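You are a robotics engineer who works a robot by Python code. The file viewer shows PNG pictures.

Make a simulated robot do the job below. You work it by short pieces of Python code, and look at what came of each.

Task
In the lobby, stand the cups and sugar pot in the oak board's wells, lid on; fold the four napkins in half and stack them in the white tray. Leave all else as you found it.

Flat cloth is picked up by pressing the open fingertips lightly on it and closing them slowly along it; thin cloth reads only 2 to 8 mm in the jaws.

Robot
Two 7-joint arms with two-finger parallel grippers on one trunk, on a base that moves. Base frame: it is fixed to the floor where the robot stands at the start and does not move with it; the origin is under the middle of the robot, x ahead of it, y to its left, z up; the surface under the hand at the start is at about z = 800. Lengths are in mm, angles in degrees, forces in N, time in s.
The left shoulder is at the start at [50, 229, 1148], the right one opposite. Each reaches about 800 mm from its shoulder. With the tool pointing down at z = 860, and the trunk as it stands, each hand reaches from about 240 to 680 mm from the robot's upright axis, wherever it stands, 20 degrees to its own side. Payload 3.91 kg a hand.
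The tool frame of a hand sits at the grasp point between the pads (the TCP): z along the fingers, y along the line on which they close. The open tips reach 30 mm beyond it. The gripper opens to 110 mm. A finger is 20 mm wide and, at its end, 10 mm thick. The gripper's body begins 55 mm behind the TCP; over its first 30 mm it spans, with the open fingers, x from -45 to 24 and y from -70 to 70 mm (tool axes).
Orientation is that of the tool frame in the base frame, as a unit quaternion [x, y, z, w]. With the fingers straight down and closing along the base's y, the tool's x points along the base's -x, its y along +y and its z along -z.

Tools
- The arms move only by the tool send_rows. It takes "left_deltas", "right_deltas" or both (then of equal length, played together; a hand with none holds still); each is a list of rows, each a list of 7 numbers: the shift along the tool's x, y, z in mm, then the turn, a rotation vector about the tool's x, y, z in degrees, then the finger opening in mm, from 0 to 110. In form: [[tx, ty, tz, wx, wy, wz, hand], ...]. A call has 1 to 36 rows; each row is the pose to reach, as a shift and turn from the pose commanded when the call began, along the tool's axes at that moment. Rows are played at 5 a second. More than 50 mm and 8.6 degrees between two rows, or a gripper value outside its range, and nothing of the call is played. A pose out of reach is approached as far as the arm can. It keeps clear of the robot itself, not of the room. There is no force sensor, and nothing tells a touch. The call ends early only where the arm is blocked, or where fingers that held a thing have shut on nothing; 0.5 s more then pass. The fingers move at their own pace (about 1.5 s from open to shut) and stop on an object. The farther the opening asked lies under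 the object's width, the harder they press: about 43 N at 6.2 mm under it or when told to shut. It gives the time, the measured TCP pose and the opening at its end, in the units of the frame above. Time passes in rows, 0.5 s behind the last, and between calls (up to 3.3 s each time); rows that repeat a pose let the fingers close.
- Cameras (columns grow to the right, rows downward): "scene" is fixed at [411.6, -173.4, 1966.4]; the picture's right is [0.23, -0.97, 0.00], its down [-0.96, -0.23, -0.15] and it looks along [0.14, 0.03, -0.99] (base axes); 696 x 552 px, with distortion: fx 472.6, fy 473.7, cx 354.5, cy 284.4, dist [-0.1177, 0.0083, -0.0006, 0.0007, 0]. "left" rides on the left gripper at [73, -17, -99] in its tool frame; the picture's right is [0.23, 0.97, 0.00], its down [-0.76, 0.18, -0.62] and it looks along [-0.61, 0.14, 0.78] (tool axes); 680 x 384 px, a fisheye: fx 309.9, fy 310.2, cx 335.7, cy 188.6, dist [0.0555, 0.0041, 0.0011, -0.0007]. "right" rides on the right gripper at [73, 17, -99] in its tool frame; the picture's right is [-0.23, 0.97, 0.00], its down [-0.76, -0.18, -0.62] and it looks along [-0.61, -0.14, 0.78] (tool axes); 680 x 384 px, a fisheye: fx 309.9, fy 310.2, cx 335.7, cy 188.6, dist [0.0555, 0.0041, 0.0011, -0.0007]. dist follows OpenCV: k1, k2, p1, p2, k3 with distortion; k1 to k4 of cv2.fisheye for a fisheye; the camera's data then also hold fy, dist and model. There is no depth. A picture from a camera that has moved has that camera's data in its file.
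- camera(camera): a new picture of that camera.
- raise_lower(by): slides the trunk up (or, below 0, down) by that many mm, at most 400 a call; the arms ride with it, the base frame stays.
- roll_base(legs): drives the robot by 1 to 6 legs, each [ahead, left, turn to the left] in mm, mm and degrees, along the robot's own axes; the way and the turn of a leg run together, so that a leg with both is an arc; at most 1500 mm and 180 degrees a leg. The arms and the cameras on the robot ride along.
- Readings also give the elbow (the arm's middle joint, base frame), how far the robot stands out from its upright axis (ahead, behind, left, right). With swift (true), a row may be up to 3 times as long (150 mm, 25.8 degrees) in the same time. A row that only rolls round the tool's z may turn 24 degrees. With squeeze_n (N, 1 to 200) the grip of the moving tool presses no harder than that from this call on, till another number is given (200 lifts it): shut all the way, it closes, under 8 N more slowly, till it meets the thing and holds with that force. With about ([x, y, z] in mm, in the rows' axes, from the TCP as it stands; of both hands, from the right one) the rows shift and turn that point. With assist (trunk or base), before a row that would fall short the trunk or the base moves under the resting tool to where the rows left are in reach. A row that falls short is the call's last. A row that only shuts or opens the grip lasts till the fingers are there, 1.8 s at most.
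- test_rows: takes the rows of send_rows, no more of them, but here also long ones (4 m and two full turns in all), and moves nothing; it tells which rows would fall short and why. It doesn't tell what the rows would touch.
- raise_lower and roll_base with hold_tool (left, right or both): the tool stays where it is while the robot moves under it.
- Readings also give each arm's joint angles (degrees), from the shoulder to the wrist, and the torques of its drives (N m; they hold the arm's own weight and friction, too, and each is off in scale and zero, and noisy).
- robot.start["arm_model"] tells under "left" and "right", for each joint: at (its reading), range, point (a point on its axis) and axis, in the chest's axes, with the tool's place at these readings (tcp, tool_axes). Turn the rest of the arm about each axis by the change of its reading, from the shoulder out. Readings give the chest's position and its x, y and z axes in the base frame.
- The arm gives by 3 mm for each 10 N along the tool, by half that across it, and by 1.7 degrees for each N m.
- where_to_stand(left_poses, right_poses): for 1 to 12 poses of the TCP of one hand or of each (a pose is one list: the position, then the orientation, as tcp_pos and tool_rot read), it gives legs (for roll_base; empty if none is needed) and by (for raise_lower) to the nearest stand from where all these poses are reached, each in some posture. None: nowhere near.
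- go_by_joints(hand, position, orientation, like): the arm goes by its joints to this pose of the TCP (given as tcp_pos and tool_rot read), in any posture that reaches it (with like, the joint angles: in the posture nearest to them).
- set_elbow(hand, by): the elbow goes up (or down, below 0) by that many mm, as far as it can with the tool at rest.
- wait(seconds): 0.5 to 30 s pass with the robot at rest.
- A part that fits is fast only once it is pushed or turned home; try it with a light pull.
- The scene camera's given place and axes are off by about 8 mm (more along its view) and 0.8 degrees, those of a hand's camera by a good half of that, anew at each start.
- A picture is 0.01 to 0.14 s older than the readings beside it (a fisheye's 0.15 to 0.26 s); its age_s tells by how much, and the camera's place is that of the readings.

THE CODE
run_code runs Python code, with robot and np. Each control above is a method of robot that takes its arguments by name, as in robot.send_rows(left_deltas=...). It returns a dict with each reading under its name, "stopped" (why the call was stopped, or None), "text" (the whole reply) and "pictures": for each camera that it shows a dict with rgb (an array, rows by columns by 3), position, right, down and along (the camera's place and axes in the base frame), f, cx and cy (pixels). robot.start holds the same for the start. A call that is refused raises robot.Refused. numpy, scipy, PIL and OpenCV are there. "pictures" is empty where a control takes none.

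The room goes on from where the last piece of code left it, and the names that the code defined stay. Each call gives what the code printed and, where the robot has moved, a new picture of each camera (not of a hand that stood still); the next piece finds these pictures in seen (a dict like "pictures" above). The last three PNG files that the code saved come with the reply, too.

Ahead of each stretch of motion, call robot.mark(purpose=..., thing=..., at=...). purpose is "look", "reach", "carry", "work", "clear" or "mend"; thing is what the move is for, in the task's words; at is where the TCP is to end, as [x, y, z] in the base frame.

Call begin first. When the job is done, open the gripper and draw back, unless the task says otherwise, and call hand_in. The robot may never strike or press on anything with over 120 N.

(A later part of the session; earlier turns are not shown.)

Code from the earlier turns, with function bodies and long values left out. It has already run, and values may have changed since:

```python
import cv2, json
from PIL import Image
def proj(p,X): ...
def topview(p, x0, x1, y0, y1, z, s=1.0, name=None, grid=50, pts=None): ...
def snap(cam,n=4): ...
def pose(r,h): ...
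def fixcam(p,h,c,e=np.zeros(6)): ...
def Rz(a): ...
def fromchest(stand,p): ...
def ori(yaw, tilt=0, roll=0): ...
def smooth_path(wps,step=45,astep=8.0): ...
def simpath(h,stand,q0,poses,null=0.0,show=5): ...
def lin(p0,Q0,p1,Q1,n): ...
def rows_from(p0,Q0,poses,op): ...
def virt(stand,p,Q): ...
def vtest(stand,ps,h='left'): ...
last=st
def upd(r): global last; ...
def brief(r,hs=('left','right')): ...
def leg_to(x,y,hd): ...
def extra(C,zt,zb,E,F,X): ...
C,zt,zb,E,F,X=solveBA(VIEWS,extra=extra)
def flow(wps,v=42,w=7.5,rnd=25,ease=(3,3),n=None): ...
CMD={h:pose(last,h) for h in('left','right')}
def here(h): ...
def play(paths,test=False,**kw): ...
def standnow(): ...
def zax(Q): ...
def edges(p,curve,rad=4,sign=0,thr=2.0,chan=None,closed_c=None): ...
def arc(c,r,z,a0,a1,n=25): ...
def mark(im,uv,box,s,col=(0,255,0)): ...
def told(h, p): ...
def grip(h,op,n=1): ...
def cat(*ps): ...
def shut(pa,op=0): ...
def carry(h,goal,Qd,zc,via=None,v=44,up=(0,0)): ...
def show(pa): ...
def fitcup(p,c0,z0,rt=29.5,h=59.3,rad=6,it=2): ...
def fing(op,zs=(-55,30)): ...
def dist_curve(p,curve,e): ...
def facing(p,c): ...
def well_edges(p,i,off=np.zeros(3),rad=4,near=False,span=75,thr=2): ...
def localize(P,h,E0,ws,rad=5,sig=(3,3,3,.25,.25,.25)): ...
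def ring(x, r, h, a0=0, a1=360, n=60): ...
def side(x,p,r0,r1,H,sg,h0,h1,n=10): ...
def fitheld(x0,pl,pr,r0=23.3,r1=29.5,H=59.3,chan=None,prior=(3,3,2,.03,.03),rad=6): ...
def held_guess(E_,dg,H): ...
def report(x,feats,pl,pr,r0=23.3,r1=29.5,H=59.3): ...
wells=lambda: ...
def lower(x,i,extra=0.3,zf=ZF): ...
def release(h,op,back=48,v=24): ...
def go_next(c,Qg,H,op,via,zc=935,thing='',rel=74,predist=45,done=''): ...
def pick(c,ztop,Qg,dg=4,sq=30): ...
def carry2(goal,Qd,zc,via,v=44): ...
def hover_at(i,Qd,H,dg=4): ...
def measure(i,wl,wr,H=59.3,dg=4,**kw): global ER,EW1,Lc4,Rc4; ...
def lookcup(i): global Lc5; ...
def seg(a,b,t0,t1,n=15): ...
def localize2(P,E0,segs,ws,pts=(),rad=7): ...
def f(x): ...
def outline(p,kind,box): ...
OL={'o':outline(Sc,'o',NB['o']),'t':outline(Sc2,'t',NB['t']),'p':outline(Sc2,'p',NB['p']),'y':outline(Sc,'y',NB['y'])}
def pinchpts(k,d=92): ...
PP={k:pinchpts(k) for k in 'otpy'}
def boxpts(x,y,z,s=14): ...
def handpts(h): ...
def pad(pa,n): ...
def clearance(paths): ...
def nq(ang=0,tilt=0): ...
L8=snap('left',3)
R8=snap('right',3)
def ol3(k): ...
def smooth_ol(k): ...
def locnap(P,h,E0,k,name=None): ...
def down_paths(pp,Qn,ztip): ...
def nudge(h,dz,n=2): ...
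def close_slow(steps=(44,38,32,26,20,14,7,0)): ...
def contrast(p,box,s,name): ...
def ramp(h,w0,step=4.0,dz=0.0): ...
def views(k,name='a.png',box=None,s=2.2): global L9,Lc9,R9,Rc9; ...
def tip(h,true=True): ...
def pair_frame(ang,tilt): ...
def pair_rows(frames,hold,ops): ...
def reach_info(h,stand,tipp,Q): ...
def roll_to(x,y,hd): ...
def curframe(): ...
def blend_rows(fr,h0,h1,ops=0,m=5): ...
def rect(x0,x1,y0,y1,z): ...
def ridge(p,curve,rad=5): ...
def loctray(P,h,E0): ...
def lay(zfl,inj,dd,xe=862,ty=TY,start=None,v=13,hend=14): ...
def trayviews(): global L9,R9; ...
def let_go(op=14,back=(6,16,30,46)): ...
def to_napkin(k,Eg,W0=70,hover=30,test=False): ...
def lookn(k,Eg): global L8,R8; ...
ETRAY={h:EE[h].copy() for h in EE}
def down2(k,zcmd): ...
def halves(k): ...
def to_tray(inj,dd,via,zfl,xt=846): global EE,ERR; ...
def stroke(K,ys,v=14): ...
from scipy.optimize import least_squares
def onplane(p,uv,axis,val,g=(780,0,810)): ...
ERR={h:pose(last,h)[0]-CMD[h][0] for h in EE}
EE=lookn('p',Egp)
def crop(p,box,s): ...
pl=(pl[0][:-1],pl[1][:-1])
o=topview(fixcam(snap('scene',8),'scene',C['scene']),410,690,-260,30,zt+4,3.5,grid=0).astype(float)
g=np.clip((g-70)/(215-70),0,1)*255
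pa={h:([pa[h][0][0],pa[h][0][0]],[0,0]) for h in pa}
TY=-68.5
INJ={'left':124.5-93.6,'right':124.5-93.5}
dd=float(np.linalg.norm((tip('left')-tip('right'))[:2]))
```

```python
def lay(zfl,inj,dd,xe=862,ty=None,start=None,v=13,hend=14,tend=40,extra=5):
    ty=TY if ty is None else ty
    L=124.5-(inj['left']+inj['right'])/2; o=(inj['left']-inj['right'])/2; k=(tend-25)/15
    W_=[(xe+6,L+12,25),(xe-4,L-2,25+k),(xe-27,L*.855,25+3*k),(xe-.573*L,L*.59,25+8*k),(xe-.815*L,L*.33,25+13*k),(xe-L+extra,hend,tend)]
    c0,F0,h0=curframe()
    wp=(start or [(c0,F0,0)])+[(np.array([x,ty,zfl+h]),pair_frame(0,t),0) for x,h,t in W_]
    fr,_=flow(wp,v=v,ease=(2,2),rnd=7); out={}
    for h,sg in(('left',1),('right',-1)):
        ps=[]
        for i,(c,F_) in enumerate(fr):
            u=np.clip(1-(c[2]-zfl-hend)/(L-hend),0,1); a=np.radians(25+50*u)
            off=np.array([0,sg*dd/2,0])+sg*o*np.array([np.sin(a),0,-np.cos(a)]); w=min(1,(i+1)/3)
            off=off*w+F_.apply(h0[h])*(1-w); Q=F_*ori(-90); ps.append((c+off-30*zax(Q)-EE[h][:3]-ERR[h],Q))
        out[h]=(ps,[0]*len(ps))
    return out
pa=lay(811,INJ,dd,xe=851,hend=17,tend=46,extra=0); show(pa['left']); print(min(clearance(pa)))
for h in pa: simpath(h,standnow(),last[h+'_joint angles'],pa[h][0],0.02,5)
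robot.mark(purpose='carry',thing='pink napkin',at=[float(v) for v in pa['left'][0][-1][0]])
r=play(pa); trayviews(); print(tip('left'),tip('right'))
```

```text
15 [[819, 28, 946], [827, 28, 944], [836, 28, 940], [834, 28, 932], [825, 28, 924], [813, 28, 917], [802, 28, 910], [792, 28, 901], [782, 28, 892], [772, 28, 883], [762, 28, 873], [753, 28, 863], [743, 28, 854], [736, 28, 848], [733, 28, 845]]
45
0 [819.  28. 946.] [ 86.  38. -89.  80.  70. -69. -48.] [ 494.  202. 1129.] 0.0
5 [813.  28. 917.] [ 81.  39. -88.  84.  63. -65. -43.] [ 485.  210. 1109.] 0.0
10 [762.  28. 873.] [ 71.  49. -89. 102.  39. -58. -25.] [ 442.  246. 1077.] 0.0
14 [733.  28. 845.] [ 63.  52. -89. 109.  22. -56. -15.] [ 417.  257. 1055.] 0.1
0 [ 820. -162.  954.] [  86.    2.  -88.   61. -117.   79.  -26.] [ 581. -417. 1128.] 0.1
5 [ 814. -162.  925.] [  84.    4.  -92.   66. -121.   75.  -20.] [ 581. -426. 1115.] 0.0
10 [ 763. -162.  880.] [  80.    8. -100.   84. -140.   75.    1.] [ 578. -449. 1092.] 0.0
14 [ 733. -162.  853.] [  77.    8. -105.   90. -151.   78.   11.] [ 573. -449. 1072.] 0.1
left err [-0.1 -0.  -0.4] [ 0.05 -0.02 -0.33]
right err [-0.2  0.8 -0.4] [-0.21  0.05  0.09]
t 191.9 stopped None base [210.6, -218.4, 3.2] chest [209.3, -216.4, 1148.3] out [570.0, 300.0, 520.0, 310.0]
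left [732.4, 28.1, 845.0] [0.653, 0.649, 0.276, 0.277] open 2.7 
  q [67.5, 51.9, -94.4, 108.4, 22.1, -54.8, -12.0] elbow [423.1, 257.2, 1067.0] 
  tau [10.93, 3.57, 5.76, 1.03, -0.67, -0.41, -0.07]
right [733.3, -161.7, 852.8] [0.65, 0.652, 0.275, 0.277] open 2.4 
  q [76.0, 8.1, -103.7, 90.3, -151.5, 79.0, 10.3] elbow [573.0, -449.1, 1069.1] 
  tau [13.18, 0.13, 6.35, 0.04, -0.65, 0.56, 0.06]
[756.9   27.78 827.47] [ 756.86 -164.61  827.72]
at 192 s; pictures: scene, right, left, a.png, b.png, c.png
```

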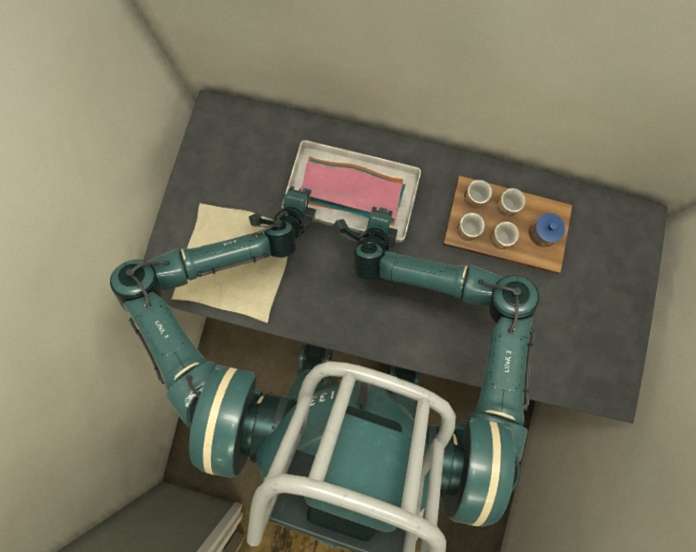

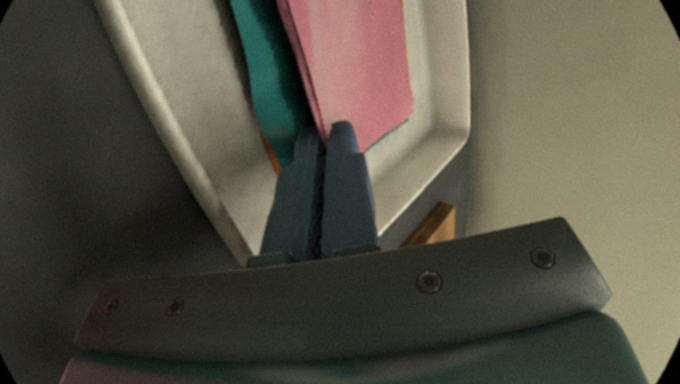

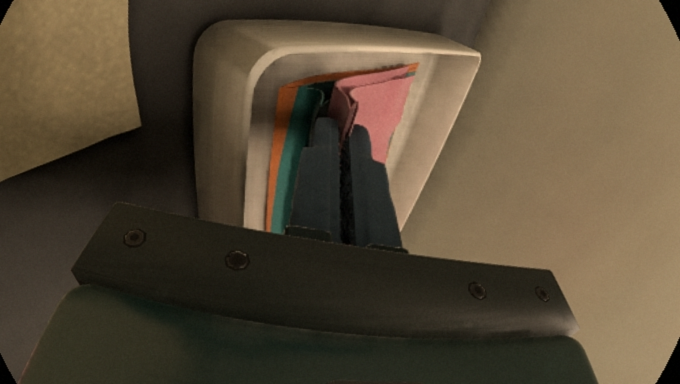

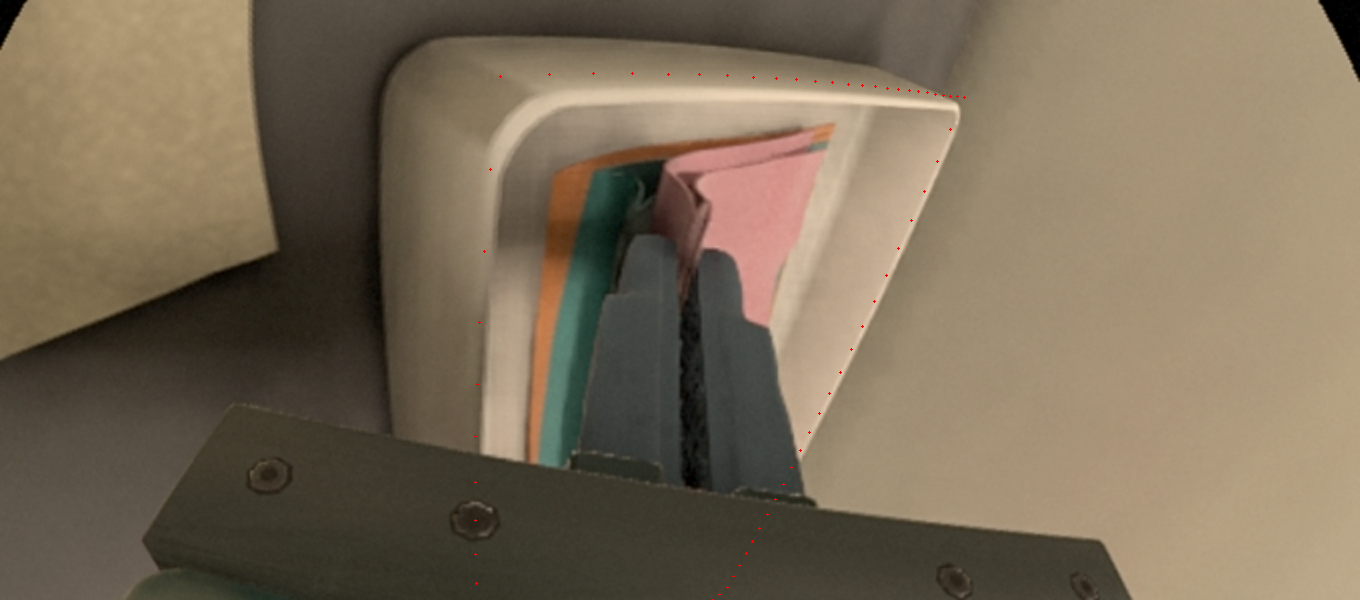

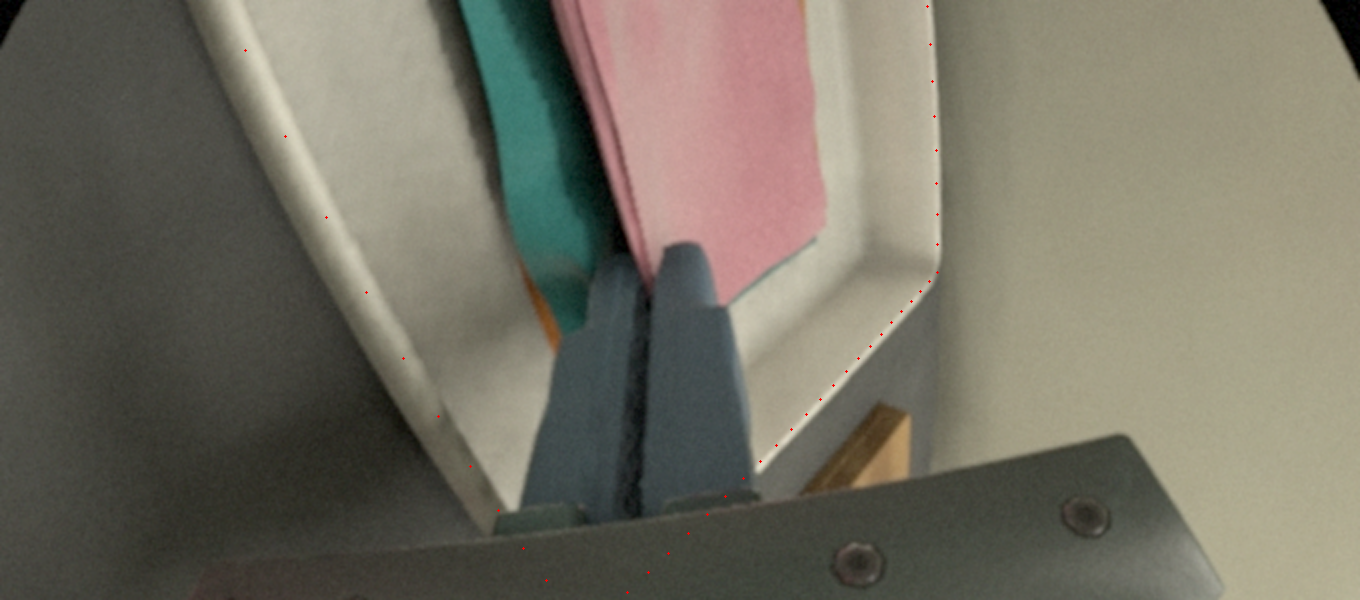

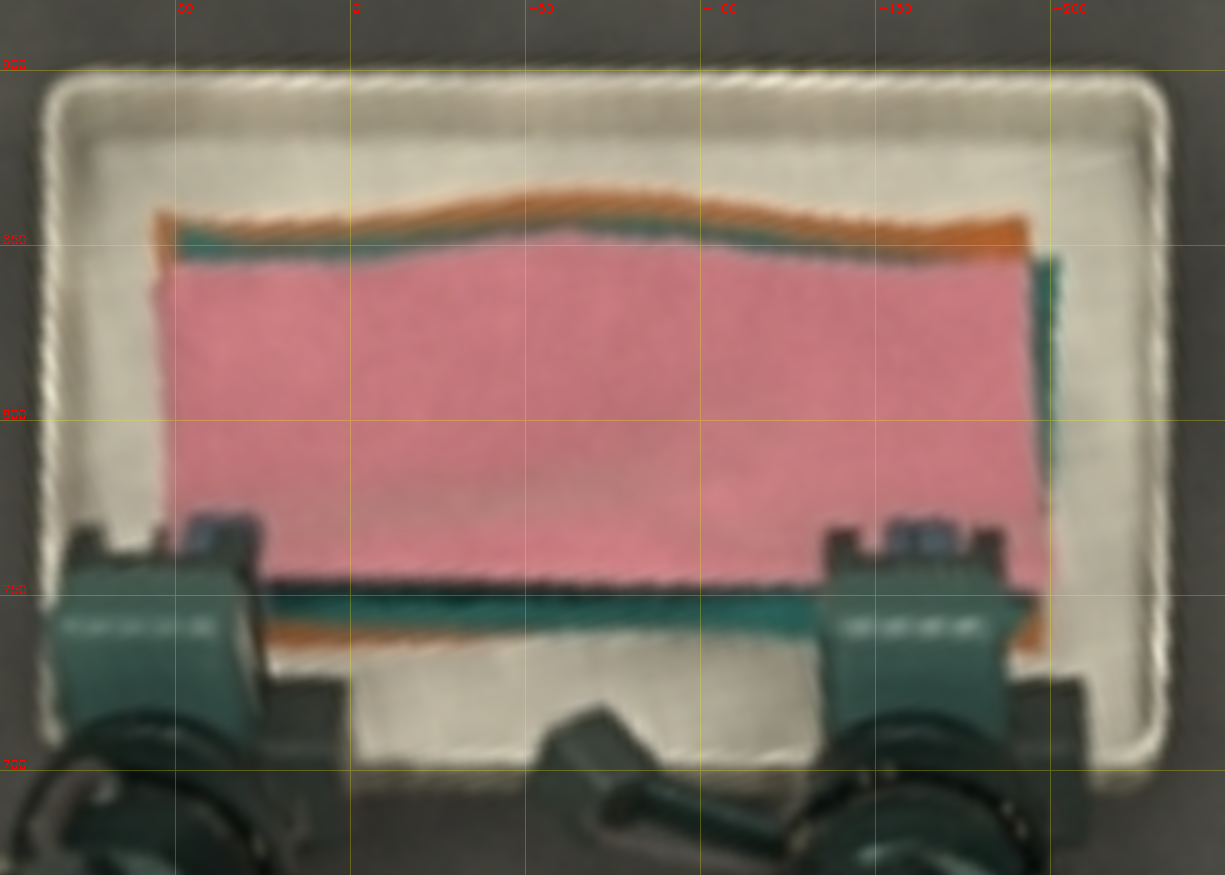

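```python
pa=let_go(op=12,back=(6,16,30,46))
robot.mark(purpose='clear',thing='pink napkin',at=[float(v) for v in pa['left'][0][-1][0]])
r=play(pa); trayviews()
contrast(snap('left',4),(245,15,435,175),6,'a.png'); contrast(snap('right',4),(235,0,445,185),5,'b.png')
```

```text
left err [-0.1 -0.4  0. ] [ 0.05  0.12 -0.33]
right err [-0.2  0.4  0.2] [-0.21  0.05  0.09]
t 198.7 stopped None base [210.6, -218.4, 3.2] chest [209.4, -216.5, 1148.3] out [540.0, 300.0, 540.0, 310.0]
left [699.3, 27.7, 877.4] [0.653, 0.649, 0.275, 0.276] open 11.7 
  q [69.1, 57.0, -93.2, 118.6, 23.7, -60.2, -12.0] elbow [403.9, 274.1, 1081.0] 
  tau [10.47, 1.66, 5.58, 1.76, -0.59, 0.06, -0.05]
right [700.2, -162.1, 885.3] [0.65, 0.652, 0.275, 0.277] open 12.3 
  q [78.4, 9.3, -101.9, 99.5, -149.5, 86.5, 12.3] elbow [576.0, -455.2, 1082.0] 
  tau [12.88, -1.5, 6.58, 0.67, -0.62, 0.19, 0.09]
at 199 s; pictures: scene, right, left, c.png, a.png, b.png
```

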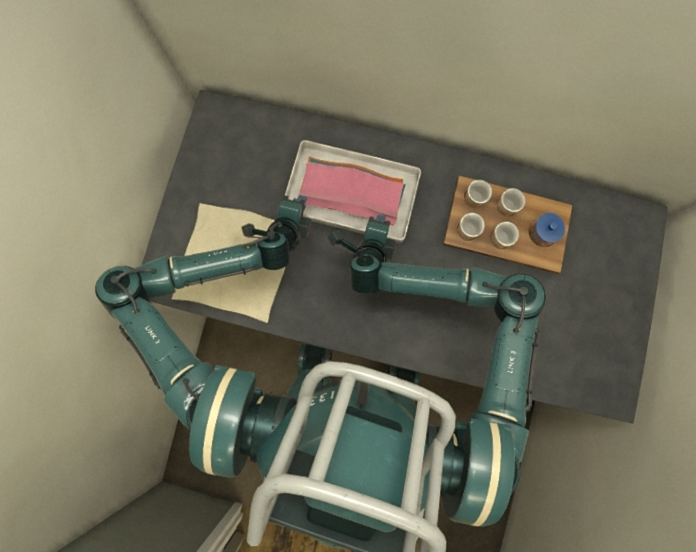

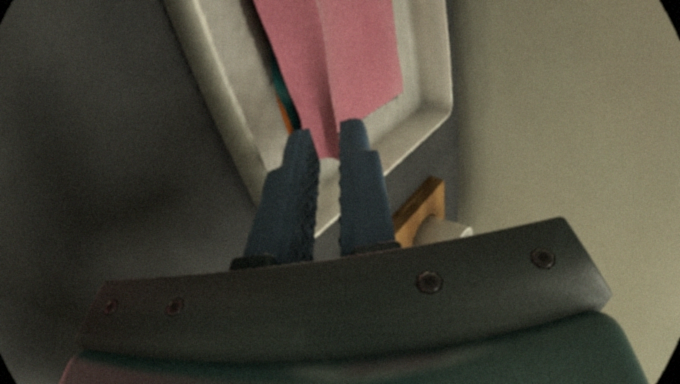

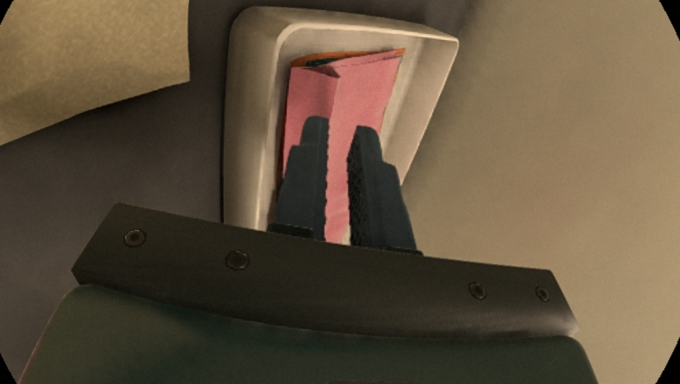

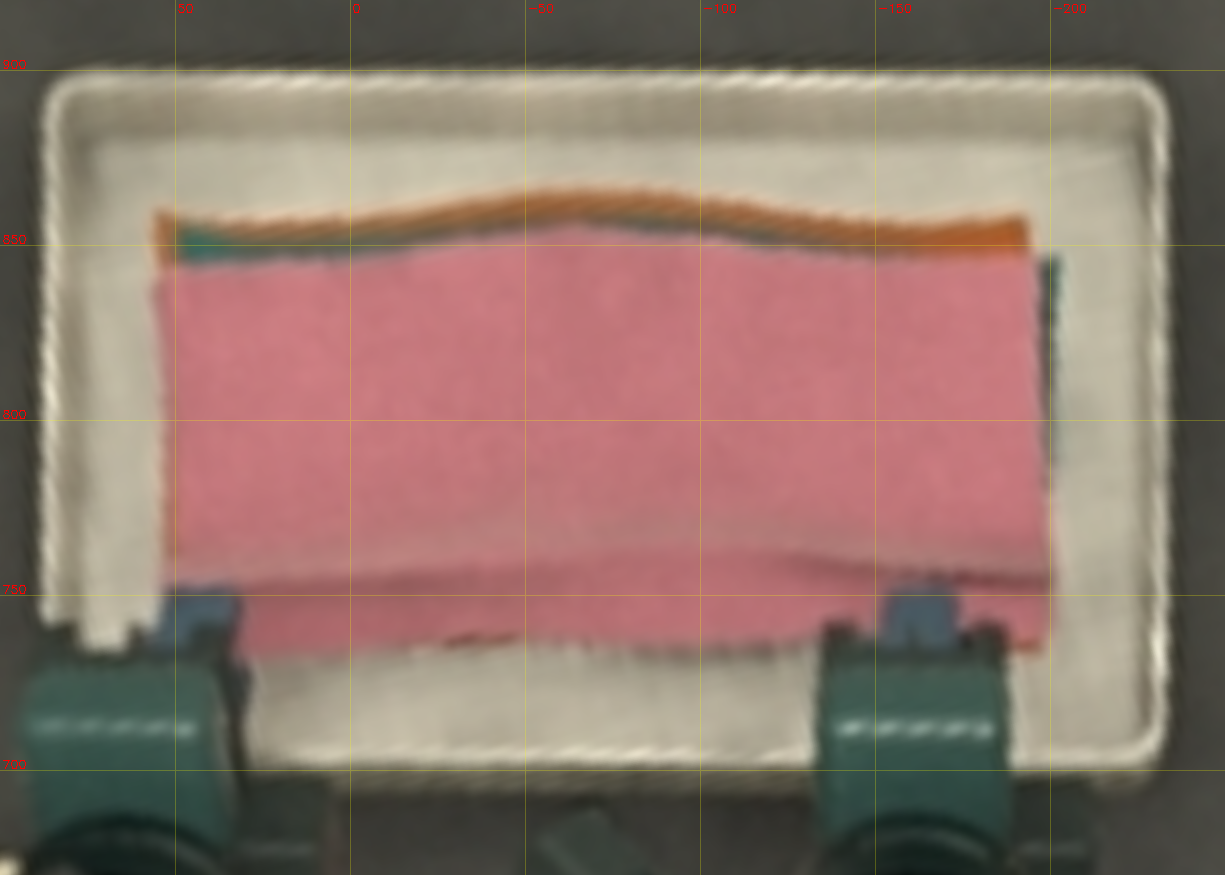

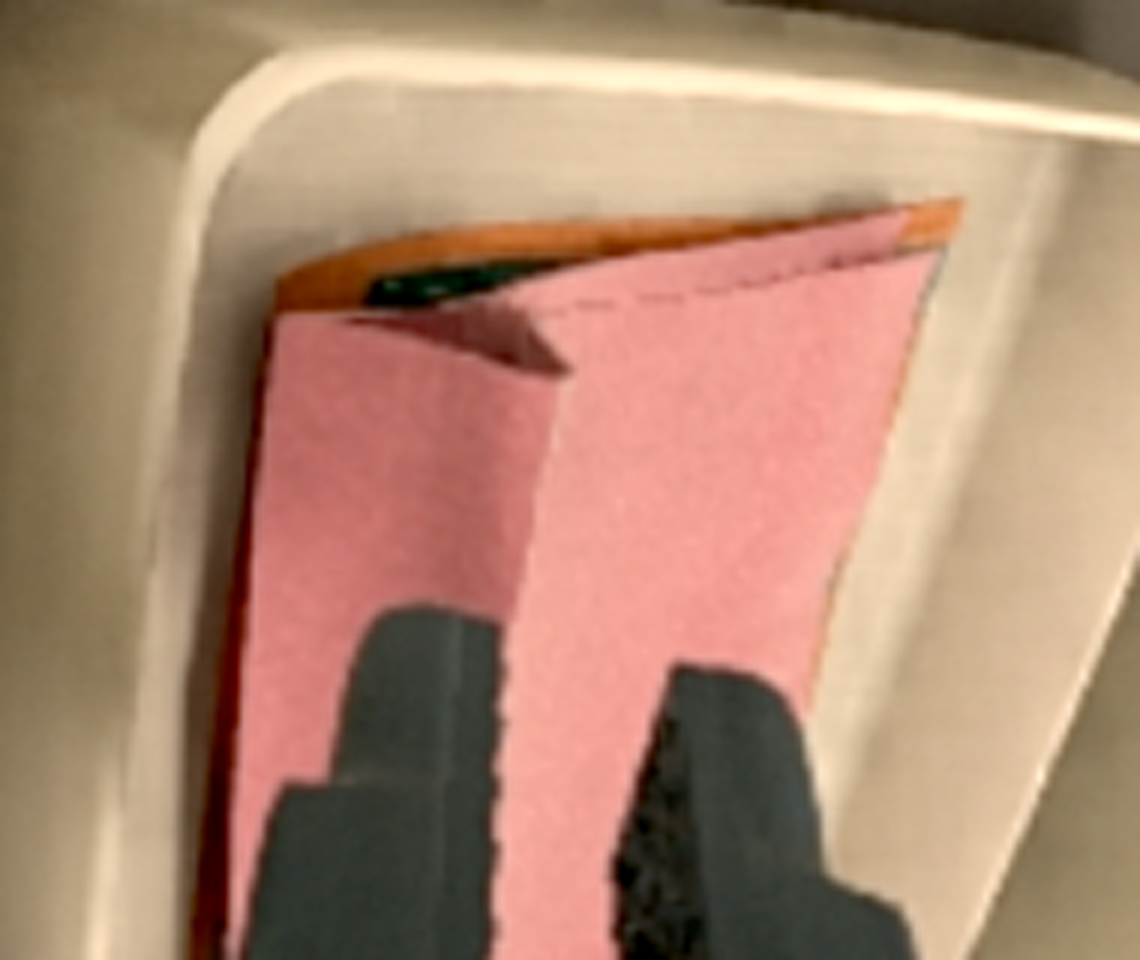

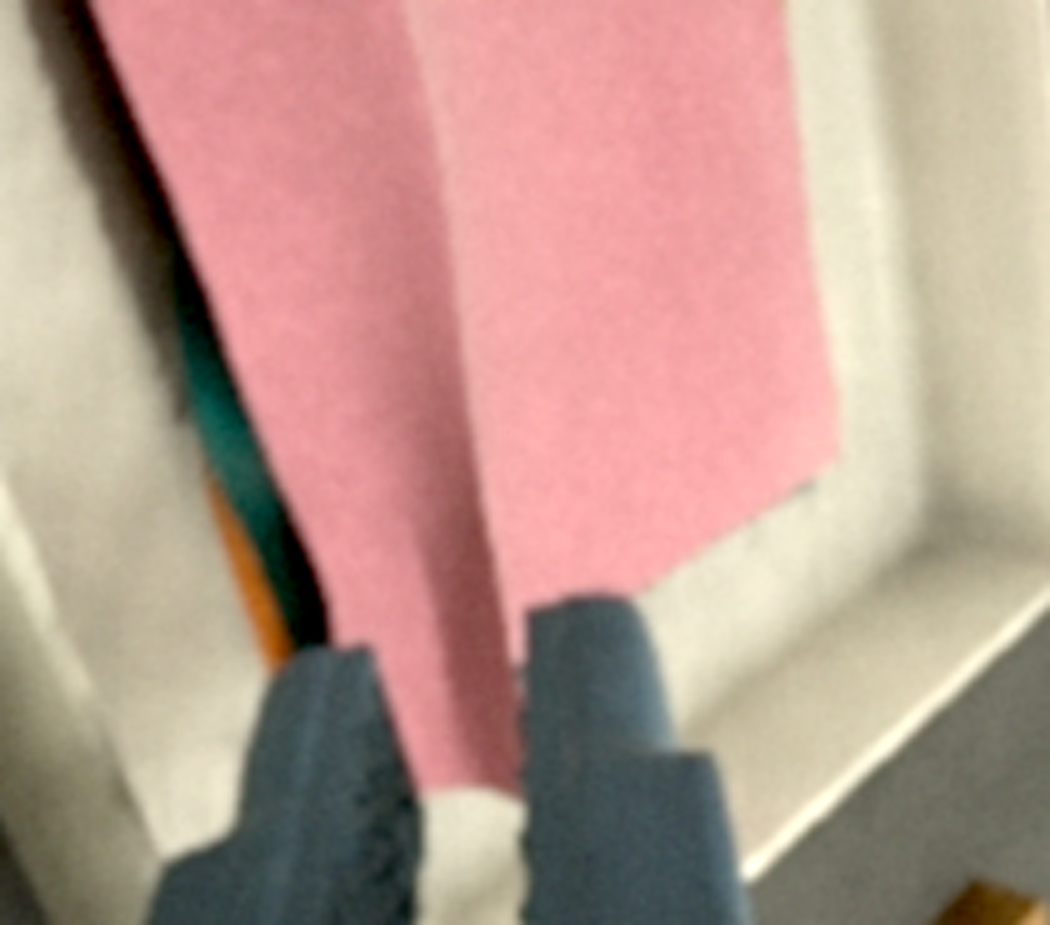

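```python
L9=snap('left',6); R9=snap('right',6); S9=snap('scene',8)
Lc9=fixcam(L9,'left',C['left'],EE['left']); Rc9=fixcam(R9,'right',C['right'],EE['right']); Sc9=fixcam(S9,'scene',C['scene'])
for nm,px in dict(fold=(275,312),ridge=(570,372),foot=(520,305),topfar=(935,252),botfar=(905,212),ofar=(962,198),ofold=(275,280)).items():
    uv=(np.array(px)+.5)/6-.5+[245,15]
    print(nm,[onplane(Lc9,uv,2,z).round(1).tolist() for z in(806,812,818,824,830,836)])
Image.fromarray(np.vstack([topview(p,715,885,-230,80,820,3.3,grid=25) for p in (Lc9,Sc9,Rc9)])).save('c.png')
print({h:[j['range'] for j in robot.start['arm_model'][h]['joints']] if 'joints' in robot.start['arm_model'][h] else robot.start['arm_model'][h] for h in EE})
```

```text
fold [[735.3, 43.0, 806.0], [729.9, 45.5, 812.0], [724.6, 48.1, 818.0], [719.2, 50.6, 824.0], [713.8, 53.2, 830.0], [708.4, 55.7, 836.0]]
ridge [[781.1, 32.5, 806.0], [773.6, 35.5, 812.0], [766.1, 38.5, 818.0], [758.6, 41.6, 824.0], [751.1, 44.6, 830.0], [743.6, 47.7, 836.0]]
foot [[769.9, 41.3, 806.0], [762.9, 43.9, 812.0], [756.0, 46.6, 818.0], [749.0, 49.2, 824.0], [742.0, 51.8, 830.0], [735.1, 54.5, 836.0]]
topfar [[853.5, 45.9, 806.0], [842.7, 48.3, 812.0], [831.9, 50.7, 818.0], [821.0, 53.1, 824.0], [810.2, 55.5, 830.0], [799.4, 58.0, 836.0]]
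botfar [[842.2, 51.8, 806.0], [831.9, 53.9, 812.0], [821.6, 56.1, 818.0], [811.3, 58.2, 824.0], [801.0, 60.4, 830.0], [790.7, 62.5, 836.0]]
ofar [[856.0, 54.1, 806.0], [845.1, 56.1, 812.0], [834.2, 58.2, 818.0], [823.2, 60.2, 824.0], [812.3, 62.2, 830.0], [801.3, 64.3, 836.0]]
ofold [[734.6, 46.3, 806.0], [729.3, 48.7, 812.0], [723.9, 51.1, 818.0], [718.6, 53.5, 824.0], [713.2, 55.9, 830.0], [707.9, 58.3, 836.0]]
{'left': {'at': [134.06, 28.64, -143.74, 133.68, 105.11, -45.74, 80.15], 'range': [[-66.0, 170.0], [-23.0, 147.0], [-147.0, 147.0], [2.0, 144.0], [-164.0, 164.0], [-115.0, 115.0], [-172.0, 172.0]], 'point': [[50.0, 164.6, 0.0], [50.0, 229.0, 0.0], [108.7, 273.6, 56.8], [260.8, 367.2, 181.6], [291.7, 299.1, 118.1], [315.7, 155.0, -24.3], [315.2, 154.9, -79.3]], 'axis': [[0.0, -1.0, 0.0], [-0.6954, 0.0, 0.7186], [-0.6307, -0.4793, -0.6103], [0.1336, 0.7076, -0.6938], [-0.1173, 0.7065, 0.698], [-0.9849, -0.173, 0.0096], [0.0095, 0.0016, 1.0]], 'slides': [False, False, False, False, False, False, False], 'tcp': [313.9, 154.7, -214.3], 'tool_axes': [[-1.0, -0.002, 0.0095], [-0.002, 1.0, -0.0016], [-0.0095, -0.0016, -1.0]]}, 'right': {'at': [82.69, 40.54, -77.68, 88.73, -95.69, 97.04, -133.02], 'range': [[-66.0, 170.0], [-23.0, 147.0], [-147.0, 147.0], [2.0, 144.0], [-164.0, 164.0], [-115.0, 115.0], [-172.0, 172.0]], 'point': [[50.0, -164.6, 0.0], [50.0, -229.0, 0.0], [120.1, -289.4, -9.0], [296.8, -415.6, -27.3], [376.3, -359.1, -17.0], [513.7, -210.6, 9.3], [513.8, -210.3, -45.7]], 'axis': [[0.0, -1.0, 0.0], [-0.1272, 0.0, -0.9919], [0.7538, -0.6499, -0.0967], [-0.0133, -0.1621, 0.9867], [0.6735, 0.7279, 0.1287], [-0.7341, 0.679, 0.0012], [0.0034, 0.0054, -1.0]], 'slides': [False, False, False, False, False, False, False], 'tcp': [514.3, -209.5, -180.7], 'tool_axes':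 [[-1.0, -0.0043, -0.0034], [-0.0044, 1.0, 0.0053], [0.0034, 0.0054, -1.0]]}}
at 199 s; pictures: c.png
```

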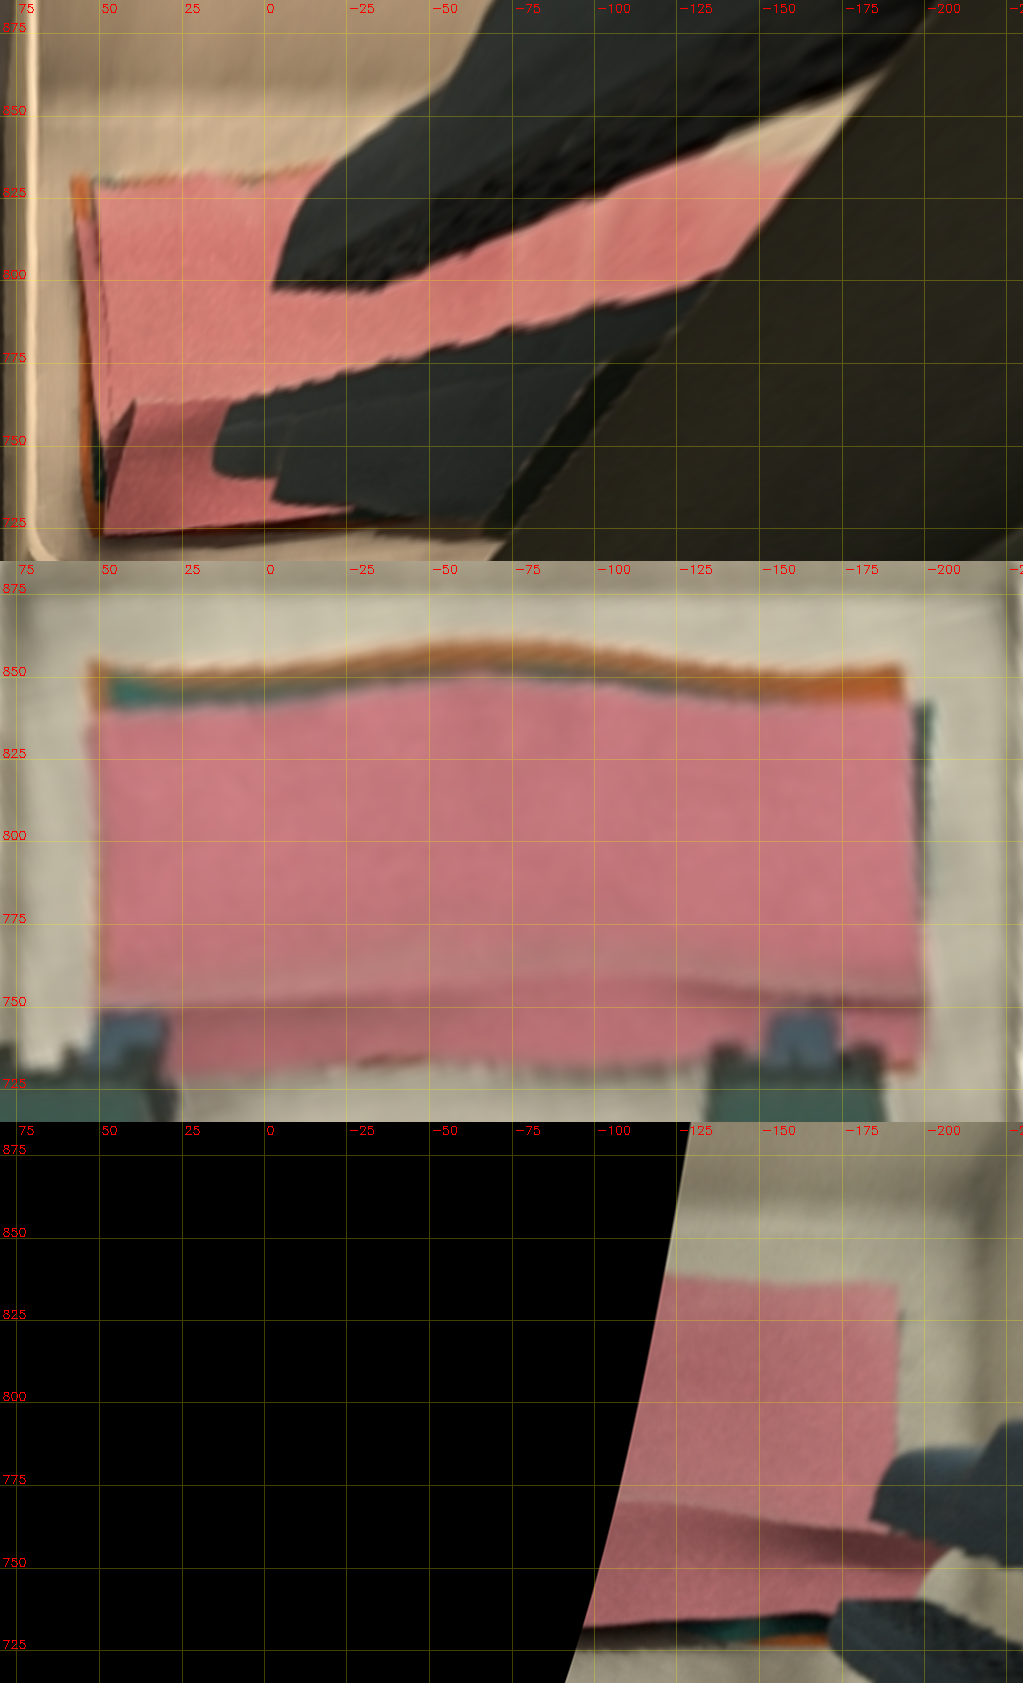

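```python
def rinfo(h,stand,tipp,Q):
    wr=np.array(tipp)-220*zax(Q); sh=fromchest(stand,[50,229 if h=='left' else -229,0]); d=np.linalg.norm(wr-sh)
    u=(wr-sh)/d; a=(311**2-301**2+d*d)/(2*d); rr=np.sqrt(max(311**2-a*a,0)); n=np.cross([0,0,1],u); n/=np.linalg.norm(n); n*=1 if h=='left' else -1
    el=sh+a*u+rr*n; q2=np.degrees(np.arcsin(Rz(-stand[2]).apply(el-sh)[1]/311))*(1 if h=='left' else -1)
    return d,el,q2
print(standnow())
KP=[('left',[549,257,800],nq(1)),('right',[549,73,800],nq(1)),('left',[549,257,935],nq(1)),('right',[549,73,935],nq(1)),
    ('left',[852,18,935],nq(0,28)),('right',[852,-166,935],nq(0,28)),('left',[741,18,828],nq(0,46)),('right',[741,-166,828],nq(0,46))]
res=[]
s0=standnow()
for x in(200,210,220):
  for y in range(-260,-60,15):
    for hd in range(0,34,3):
        st=list(s0); st[:3]=[x,y,hd]
        I=[rinfo(h,st,t,Q) for h,t,Q in KP]
        dmax=max(i[0] for i in I); ely=max(i[1][1] for i in I); q2=min(i[2] for i in I)
        res.append((min((600-dmax)/2,(382-ely)/2,(q2+23)),x,y,hd,dmax,ely,q2))
res.sort(reverse=True)
for a in res[:12]: print(np.round(a,1))
for st3 in([210.6,-218.4,3.2],list(res[0][1:4]),[205,-185,22]):
    st=list(s0); st[:3]=st3; print(st3,[reach_info(h,st,t,Q) for h,t,Q in KP])
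```

```text
(209.4, -216.5, 3.2, 1148.3)
[  11.8  210.  -185.    21.   575.1  345.4  -11.2]
[  11.7  220.  -200.    24.   576.6  328.9  -10.6]
[  11.5  210.  -170.    21.   576.1  359.    -8.3]
[  11.5  220.  -185.    21.   565.2  347.9  -11.5]
[  11.4  220.  -185.    24.   577.1  342.8   -7.7]
[  11.   220.  -170.    24.   578.   356.5   -9.2]
[  10.5  200.  -170.    18.   574.   361.   -11.9]
[  10.2  220.  -170.    21.   566.1  361.6   -8.7]
[   9.4  220.  -215.    24.   576.5  314.8  -13.6]
[   9.2  210.  -170.    18.   564.1  363.6  -12.1]
[   8.8  210.  -200.    21.   574.6  331.5  -14.2]
[   8.5  220.  -200.    21.   564.6  333.9  -14.5]
[210.6, -218.4, 3.2] ['l d408 el(260,316) q2 76', 'r d600 el(466,-209) q2 -45', 'l d387 el(255,323) q2 85', 'r d586 el(491,-222) q2 -42', 'l d501 el(502,191) q2 31', 'r d551 el(582,-417) q2 -1', 'l d374 el(418,257) q2 48', 'r d448 el(571,-455) q2 5']
[210, -185, 21] ['l d448 el(265,336) q2 49', 'r d516 el(595,-217) q2 -11', 'l d429 el(261,345) q2 52', 'r d500 el(606,-222) q2 -9', 'l d575 el(472,136) q2 -4', 'r d463 el(642,-447) q2 33', 'l d442 el(399,242) q2 19', 'r d365 el(628,-452) q2 33']
[205, -185, 22] ['l d456 el(264,333) q2 47', 'r d515 el(595,-217) q2 -9', 'l d437 el(260,342) q2 50', 'r d498 el(606,-222) q2 -8', 'l d584 el(466,122) q2 -7', 'r d463 el(640,-446) q2 34', 'l d450 el(394,238) q2 17', 'r d365 el(626,-452) q2 34']
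at 199 s; pictures: none, as the robot has not moved
```

```python
def gam(p,box,s,g=0.55):
    x0,y0,x1,y1=box; return cv2.resize((255*(p['rgb'][y0:y1,x0:x1]/255.)**g).astype(np.uint8),None,fx=s,fy=s,interpolation=cv2.INTER_CUBIC)
Image.fromarray(np.hstack([gam(L8,(0,0,200,384),3),gam(R8,(0,0,200,384),3)])).save('a.png')
o=topview(Sc9,-120,480,-650,250,800,1.5,grid=100); Image.fromarray((255*(o/255.)**.55).astype(np.uint8)).save('b.png')
print(robot.start['text'][:1500])
```

```text
time_s: 0.0
left_tcp_pos: [313.8, 154.9, 933.5]
left_tool_rot: [-0.001, 1.0, -0.001, -0.004]
left_opening: 110.1
left_joint angles: [134.1, 28.6, -143.7, 133.7, 105.1, -45.7, 80.2]
left_joint torques: [9.59, -0.57, 3.45, -1.3, 0.04, -0.08, 0.03]
left_elbow: [260.9, 367.0, 1330.0]
right_tcp_pos: [514.3, -209.6, 967.2]
right_tool_rot: [-0.002, 1.0, 0.003, 0.002]
right_opening: 110.1
right_joint angles: [82.7, 40.5, -77.7, 88.7, -95.7, 97.0, -133.0]
right_joint torques: [13.84, 0.63, 6.35, 0.61, -0.02, -0.09, 0.06]
right_elbow: [296.9, -415.9, 1121.0]
trunk travel left (down, up): [-368.0, 135.0]
robot x, y, heading: [-0.9, 0.3, 0.0]
stands out: [560.0, 300.0, 440.0, 480.0]
chest position: [-0.1, 0.1, 1147.9]
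chest axes: [[1.0, 0.0, 0.0], [0.0, 1.0, 0.0], [0.0, 0.0, 1.0]]
at 199 s; pictures: a.png, b.png
```

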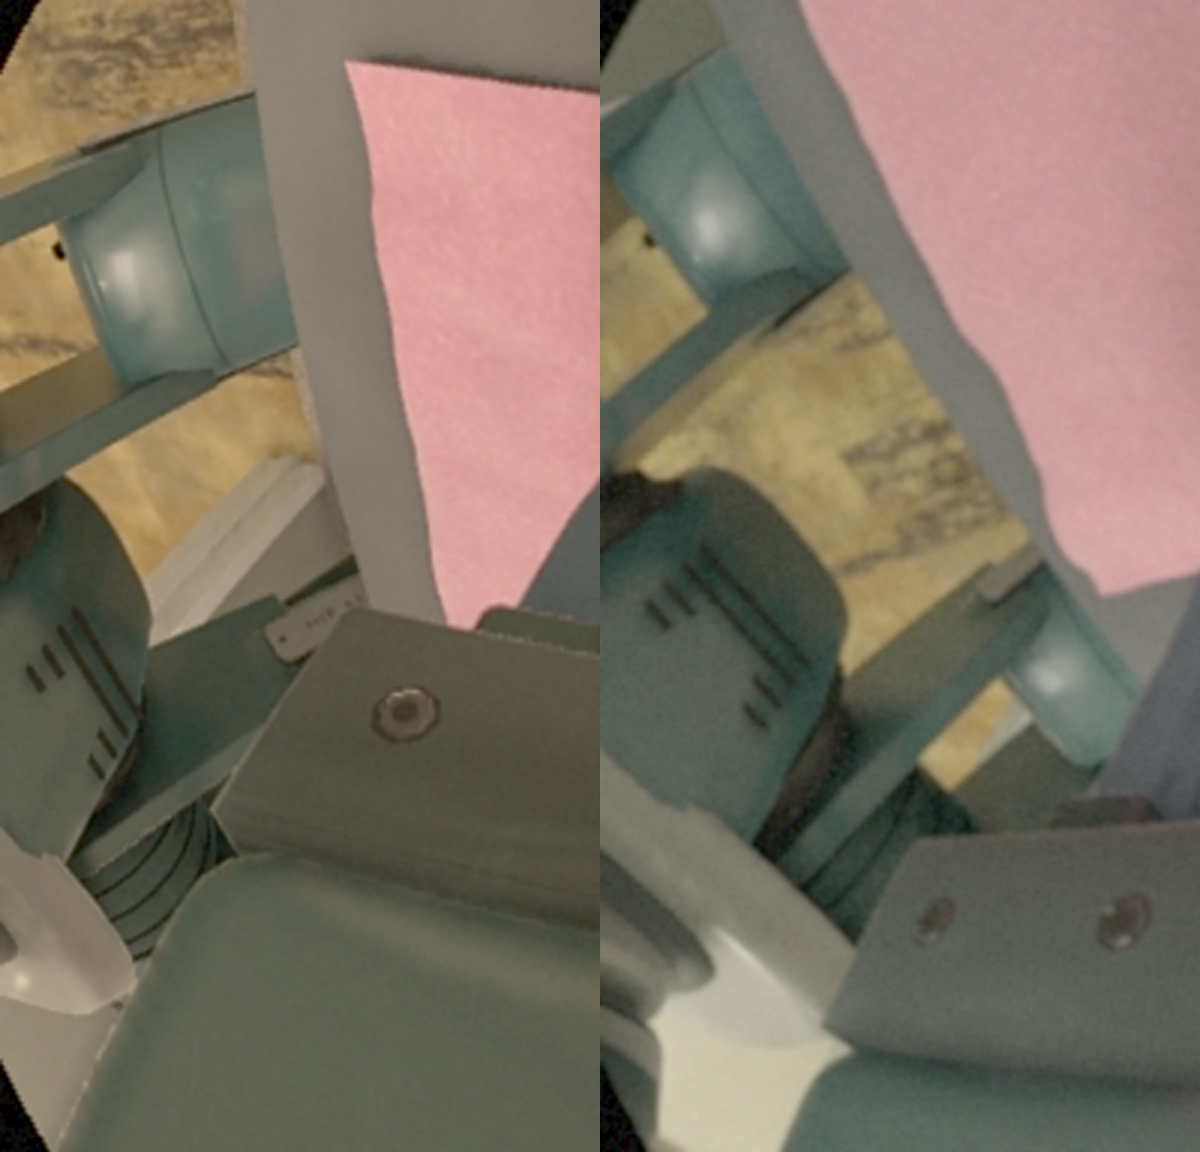

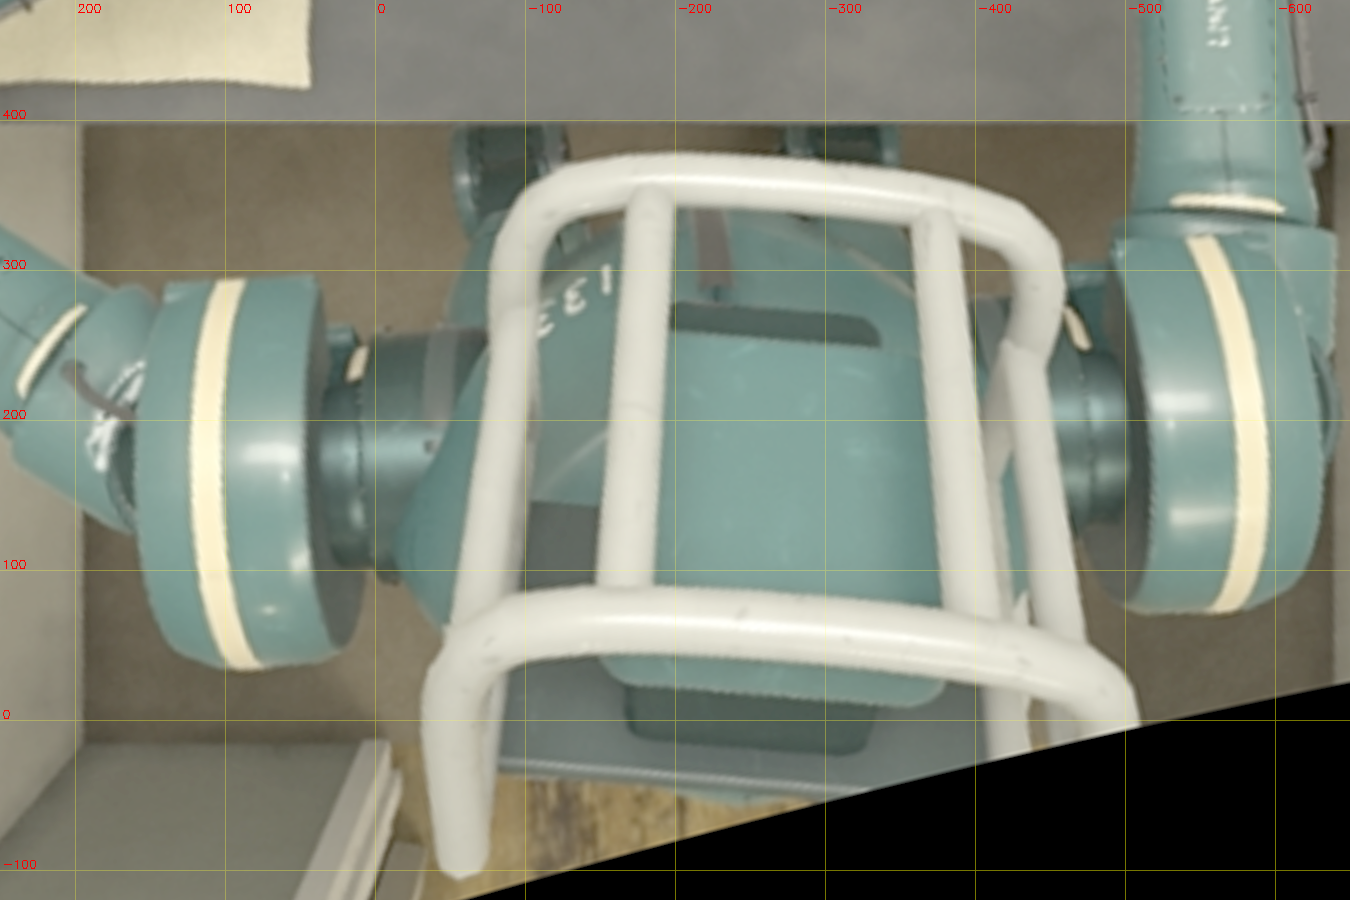

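```python
def tri2(obs,g=(380,-200,600)):
    s=least_squares(lambda X:np.concatenate([proj(p,X[None])[0]-uv for p,uv in obs]),np.array(g,float)); return s.x.round(0),s.fun.round(1)
f=lambda x,y:(np.array([x,y])+.5)/3-.5
for nm,a,b in [('label corner',(262,628),(382,567)),('label corner2',(285,662),(392,603)),('pin',(58,249),(50,238)),('left knee inner seam',(215,372),(200,275)),('left thigh inner/ knee',(125,385),(110,305)),('pelvis vent',(138,712),(208,665))]:
    print(nm,tri2([(L8,f(*a)),(R8,f(*b))]))
```

```text
label corner (array([ 212., -276.,  669.]), array([ 3.5, -1.7, -2.7,  2.3]))
label corner2 (array([ 227., -285.,  684.]), array([ 0.3, -0.1, -0.2,  0.2]))
pin (array([171., -70., 682.]), array([ 0.3, -0.1, -0.2,  0.2]))
left knee inner seam (array([ 246., -122.,  683.]), array([-0.9,  0.3,  0.7, -0.5]))
left thigh inner/ knee (array([ 227., -112.,  714.]), array([-0.5,  0.2,  0.4, -0.3]))
pelvis vent (array([ 213., -241.,  766.]), array([-0.7,  0.4,  0.5, -0.5]))
at 199 s; pictures: none, as the robot has not moved
```

```python
robot.mark(purpose='reach',thing='yellow napkin',at=[549.,257.,860.])
hd0=last['robot x, y, heading'][2]; Eold={h:ETRAY[h].copy() for h in EE}
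print(leg_to(208,-185,21))
r=roll_to(208,-185,21)
dz=Rz(r['robot x, y, heading'][2]-hd0)
EE={h:np.r_[dz.apply(Eold[h][:3]),dz.apply(Eold[h][3:])] for h in Eold}
print(EE,tip('left'),tip('right'))
```

```text
[4.477005966920247, 33.33686953438121, 17.8]
t 200.2 stopped None base [211.0, -180.3, 21.4] chest [206.7, -183.5, 1148.1] out [540.0, 300.0, 540.0, 310.0]
left [598.8, 198.8, 877.1] [0.545, 0.742, 0.314, 0.231] open 11.7 
  q [69.1, 57.0, -93.2, 118.5, 23.7, -60.2, -12.0] elbow [243.1, 343.1, 1080.9] 
  tau [10.19, 2.09, 5.46, 1.64, -0.61, -0.05, 0.02]
right [657.7, 17.6, 884.9] [0.542, 0.744, 0.314, 0.231] open 12.3 
  q [78.4, 9.3, -102.0, 99.5, -149.5, 86.5, 12.3] elbow [628.9, -299.1, 1081.8] 
  tau [12.3, -0.17, 6.17, 0.93, -0.78, 0.05, 0.07]
{'left': array([ 2.83,  0.7 ,  3.3 ,  0.3 , -0.4 ,  0.05]), 'right': array([ 2.79, -2.09, -4.22, -0.23, -0.  , -0.2 ])} [622.19 205.93 859.52] [681.03  22.02 859.81]
at 200 s; pictures: scene, right, left
```

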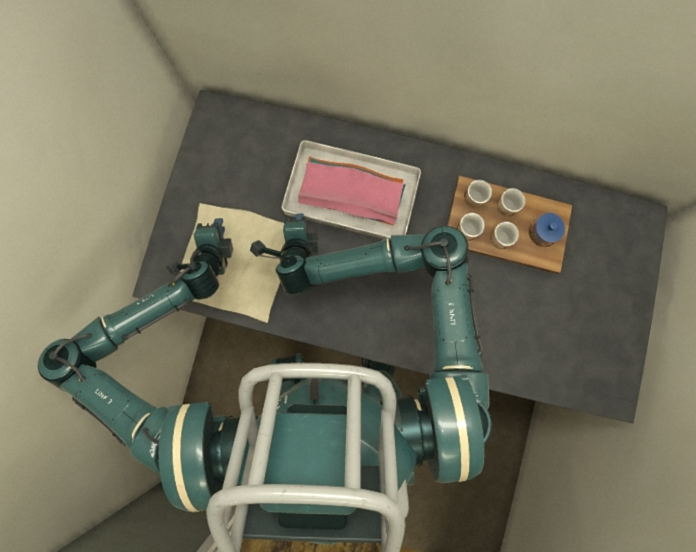

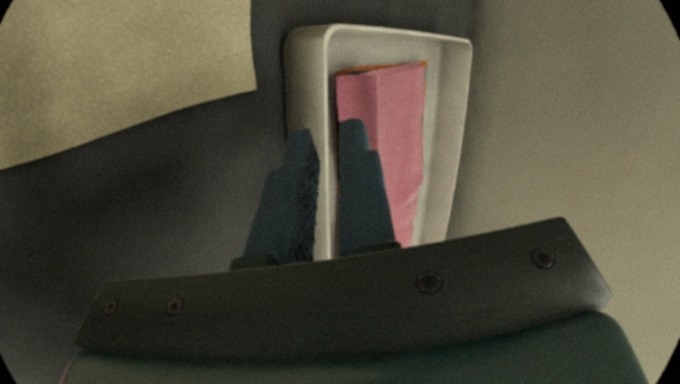

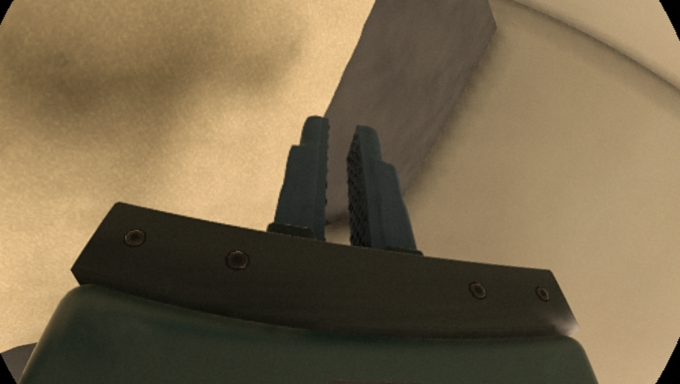

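```python
def to_yellow(Eg,W0,hover=24):
    pp,ang=PP['y']; c0,F0,h0=curframe(); c1=np.r_[(pp['left']+pp['right'])/2,zt+hover]
    h1={h:Rz(-ang).apply(np.r_[pp[h],zt+hover]-c1)-Rz(-ang).apply(Eg[h][:3]-EE[h][:3]) for h in pp}
    mid=c0*.35+c1*.65; mid[2]=858
    fr,ops=flow([(c0,F0,12),(mid,pair_frame(6,13),W0),(c1,pair_frame(ang,0),W0)],v=40,w=7.5,ease=(2,2),rnd=18)
    return blend_rows(fr,h0,h1,np.full(len(fr),float(W0)),m=len(fr))
ERR={h:pose(last,h)[0]-CMD[h][0] for h in EE}
dz=Rz(18.2)
Egy={'left':np.r_[dz.apply([3.4,1.5,1.5]),dz.apply([.15,-.44,0])],'right':np.r_[dz.apply([1,-3.8,-4.3]),dz.apply([0,.09,-.22])]}
pa=to_yellow(Egy,30); print(clearance(pa)); show(pa['left']); play(pa,test=True)
for h in pa: simpath(h,standnow(),last[h+'_joint angles'],pa[h][0],0.02,2)
Sc=fixcam(snap('scene',4),'scene',C['scene'])
topview(Sc,400,700,20,320,zt+2,3,'a.png',grid=50,pts=np.vstack([OL['y'][::25][:,:2],PP['y'][0]['left'],PP['y'][0]['right']]))
```

```text
[44, 42, 41, 40, 39, 37, 36, 34, 33]
9 [[596, 201, 878], [592, 206, 881], [585, 215, 883], [579, 223, 885], [572, 230, 885], [565, 238, 882], [556, 247, 869], [549, 252, 858], [546, 255, 852]]
9 rows: every row is in reach
0 [596. 201. 878.] [ 70.  57. -93. 118.  28. -60. -15.] [ 240.  344. 1084.] 0.0
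2 [585. 215. 883.] [ 76.  59. -93. 115.  48. -60. -31.] [ 237.  348. 1103.] 0.0
4 [572. 230. 885.] [ 80.  58. -93. 108.  68. -66. -48.] [ 243.  348. 1115.] 0.0
6 [556. 247. 869.] [ 80.  56. -93. 100.  79. -74. -62.] [ 256.  344. 1114.] 0.0
8 [546. 255. 852.] [ 79.  54. -94.  95.  82. -78. -68.] [ 265.  341. 1108.] 0.0
0 [653.  20. 885.] [  78.    9. -101.   99. -147.   87.   12.] [ 628. -295. 1081.] 0.0
2 [628.  33. 887.] [  77.    5.  -95.   95. -136.   90.   11.] [ 621. -276. 1077.] 0.0
4 [599.  49. 890.] [  76.    1.  -89.   87. -124.   93.    9.] [ 611. -253. 1073.] 0.0
6 [566.  66. 875.] [  73.   -4.  -85.   79. -115.   93.   10.] [ 595. -232. 1057.] 0.0
8 [547.  76. 858.] [  70.   -7.  -85.   74. -111.   92.   10.] [ 585. -222. 1046.] 0.1
at 200 s; pictures: scene, a.png
```

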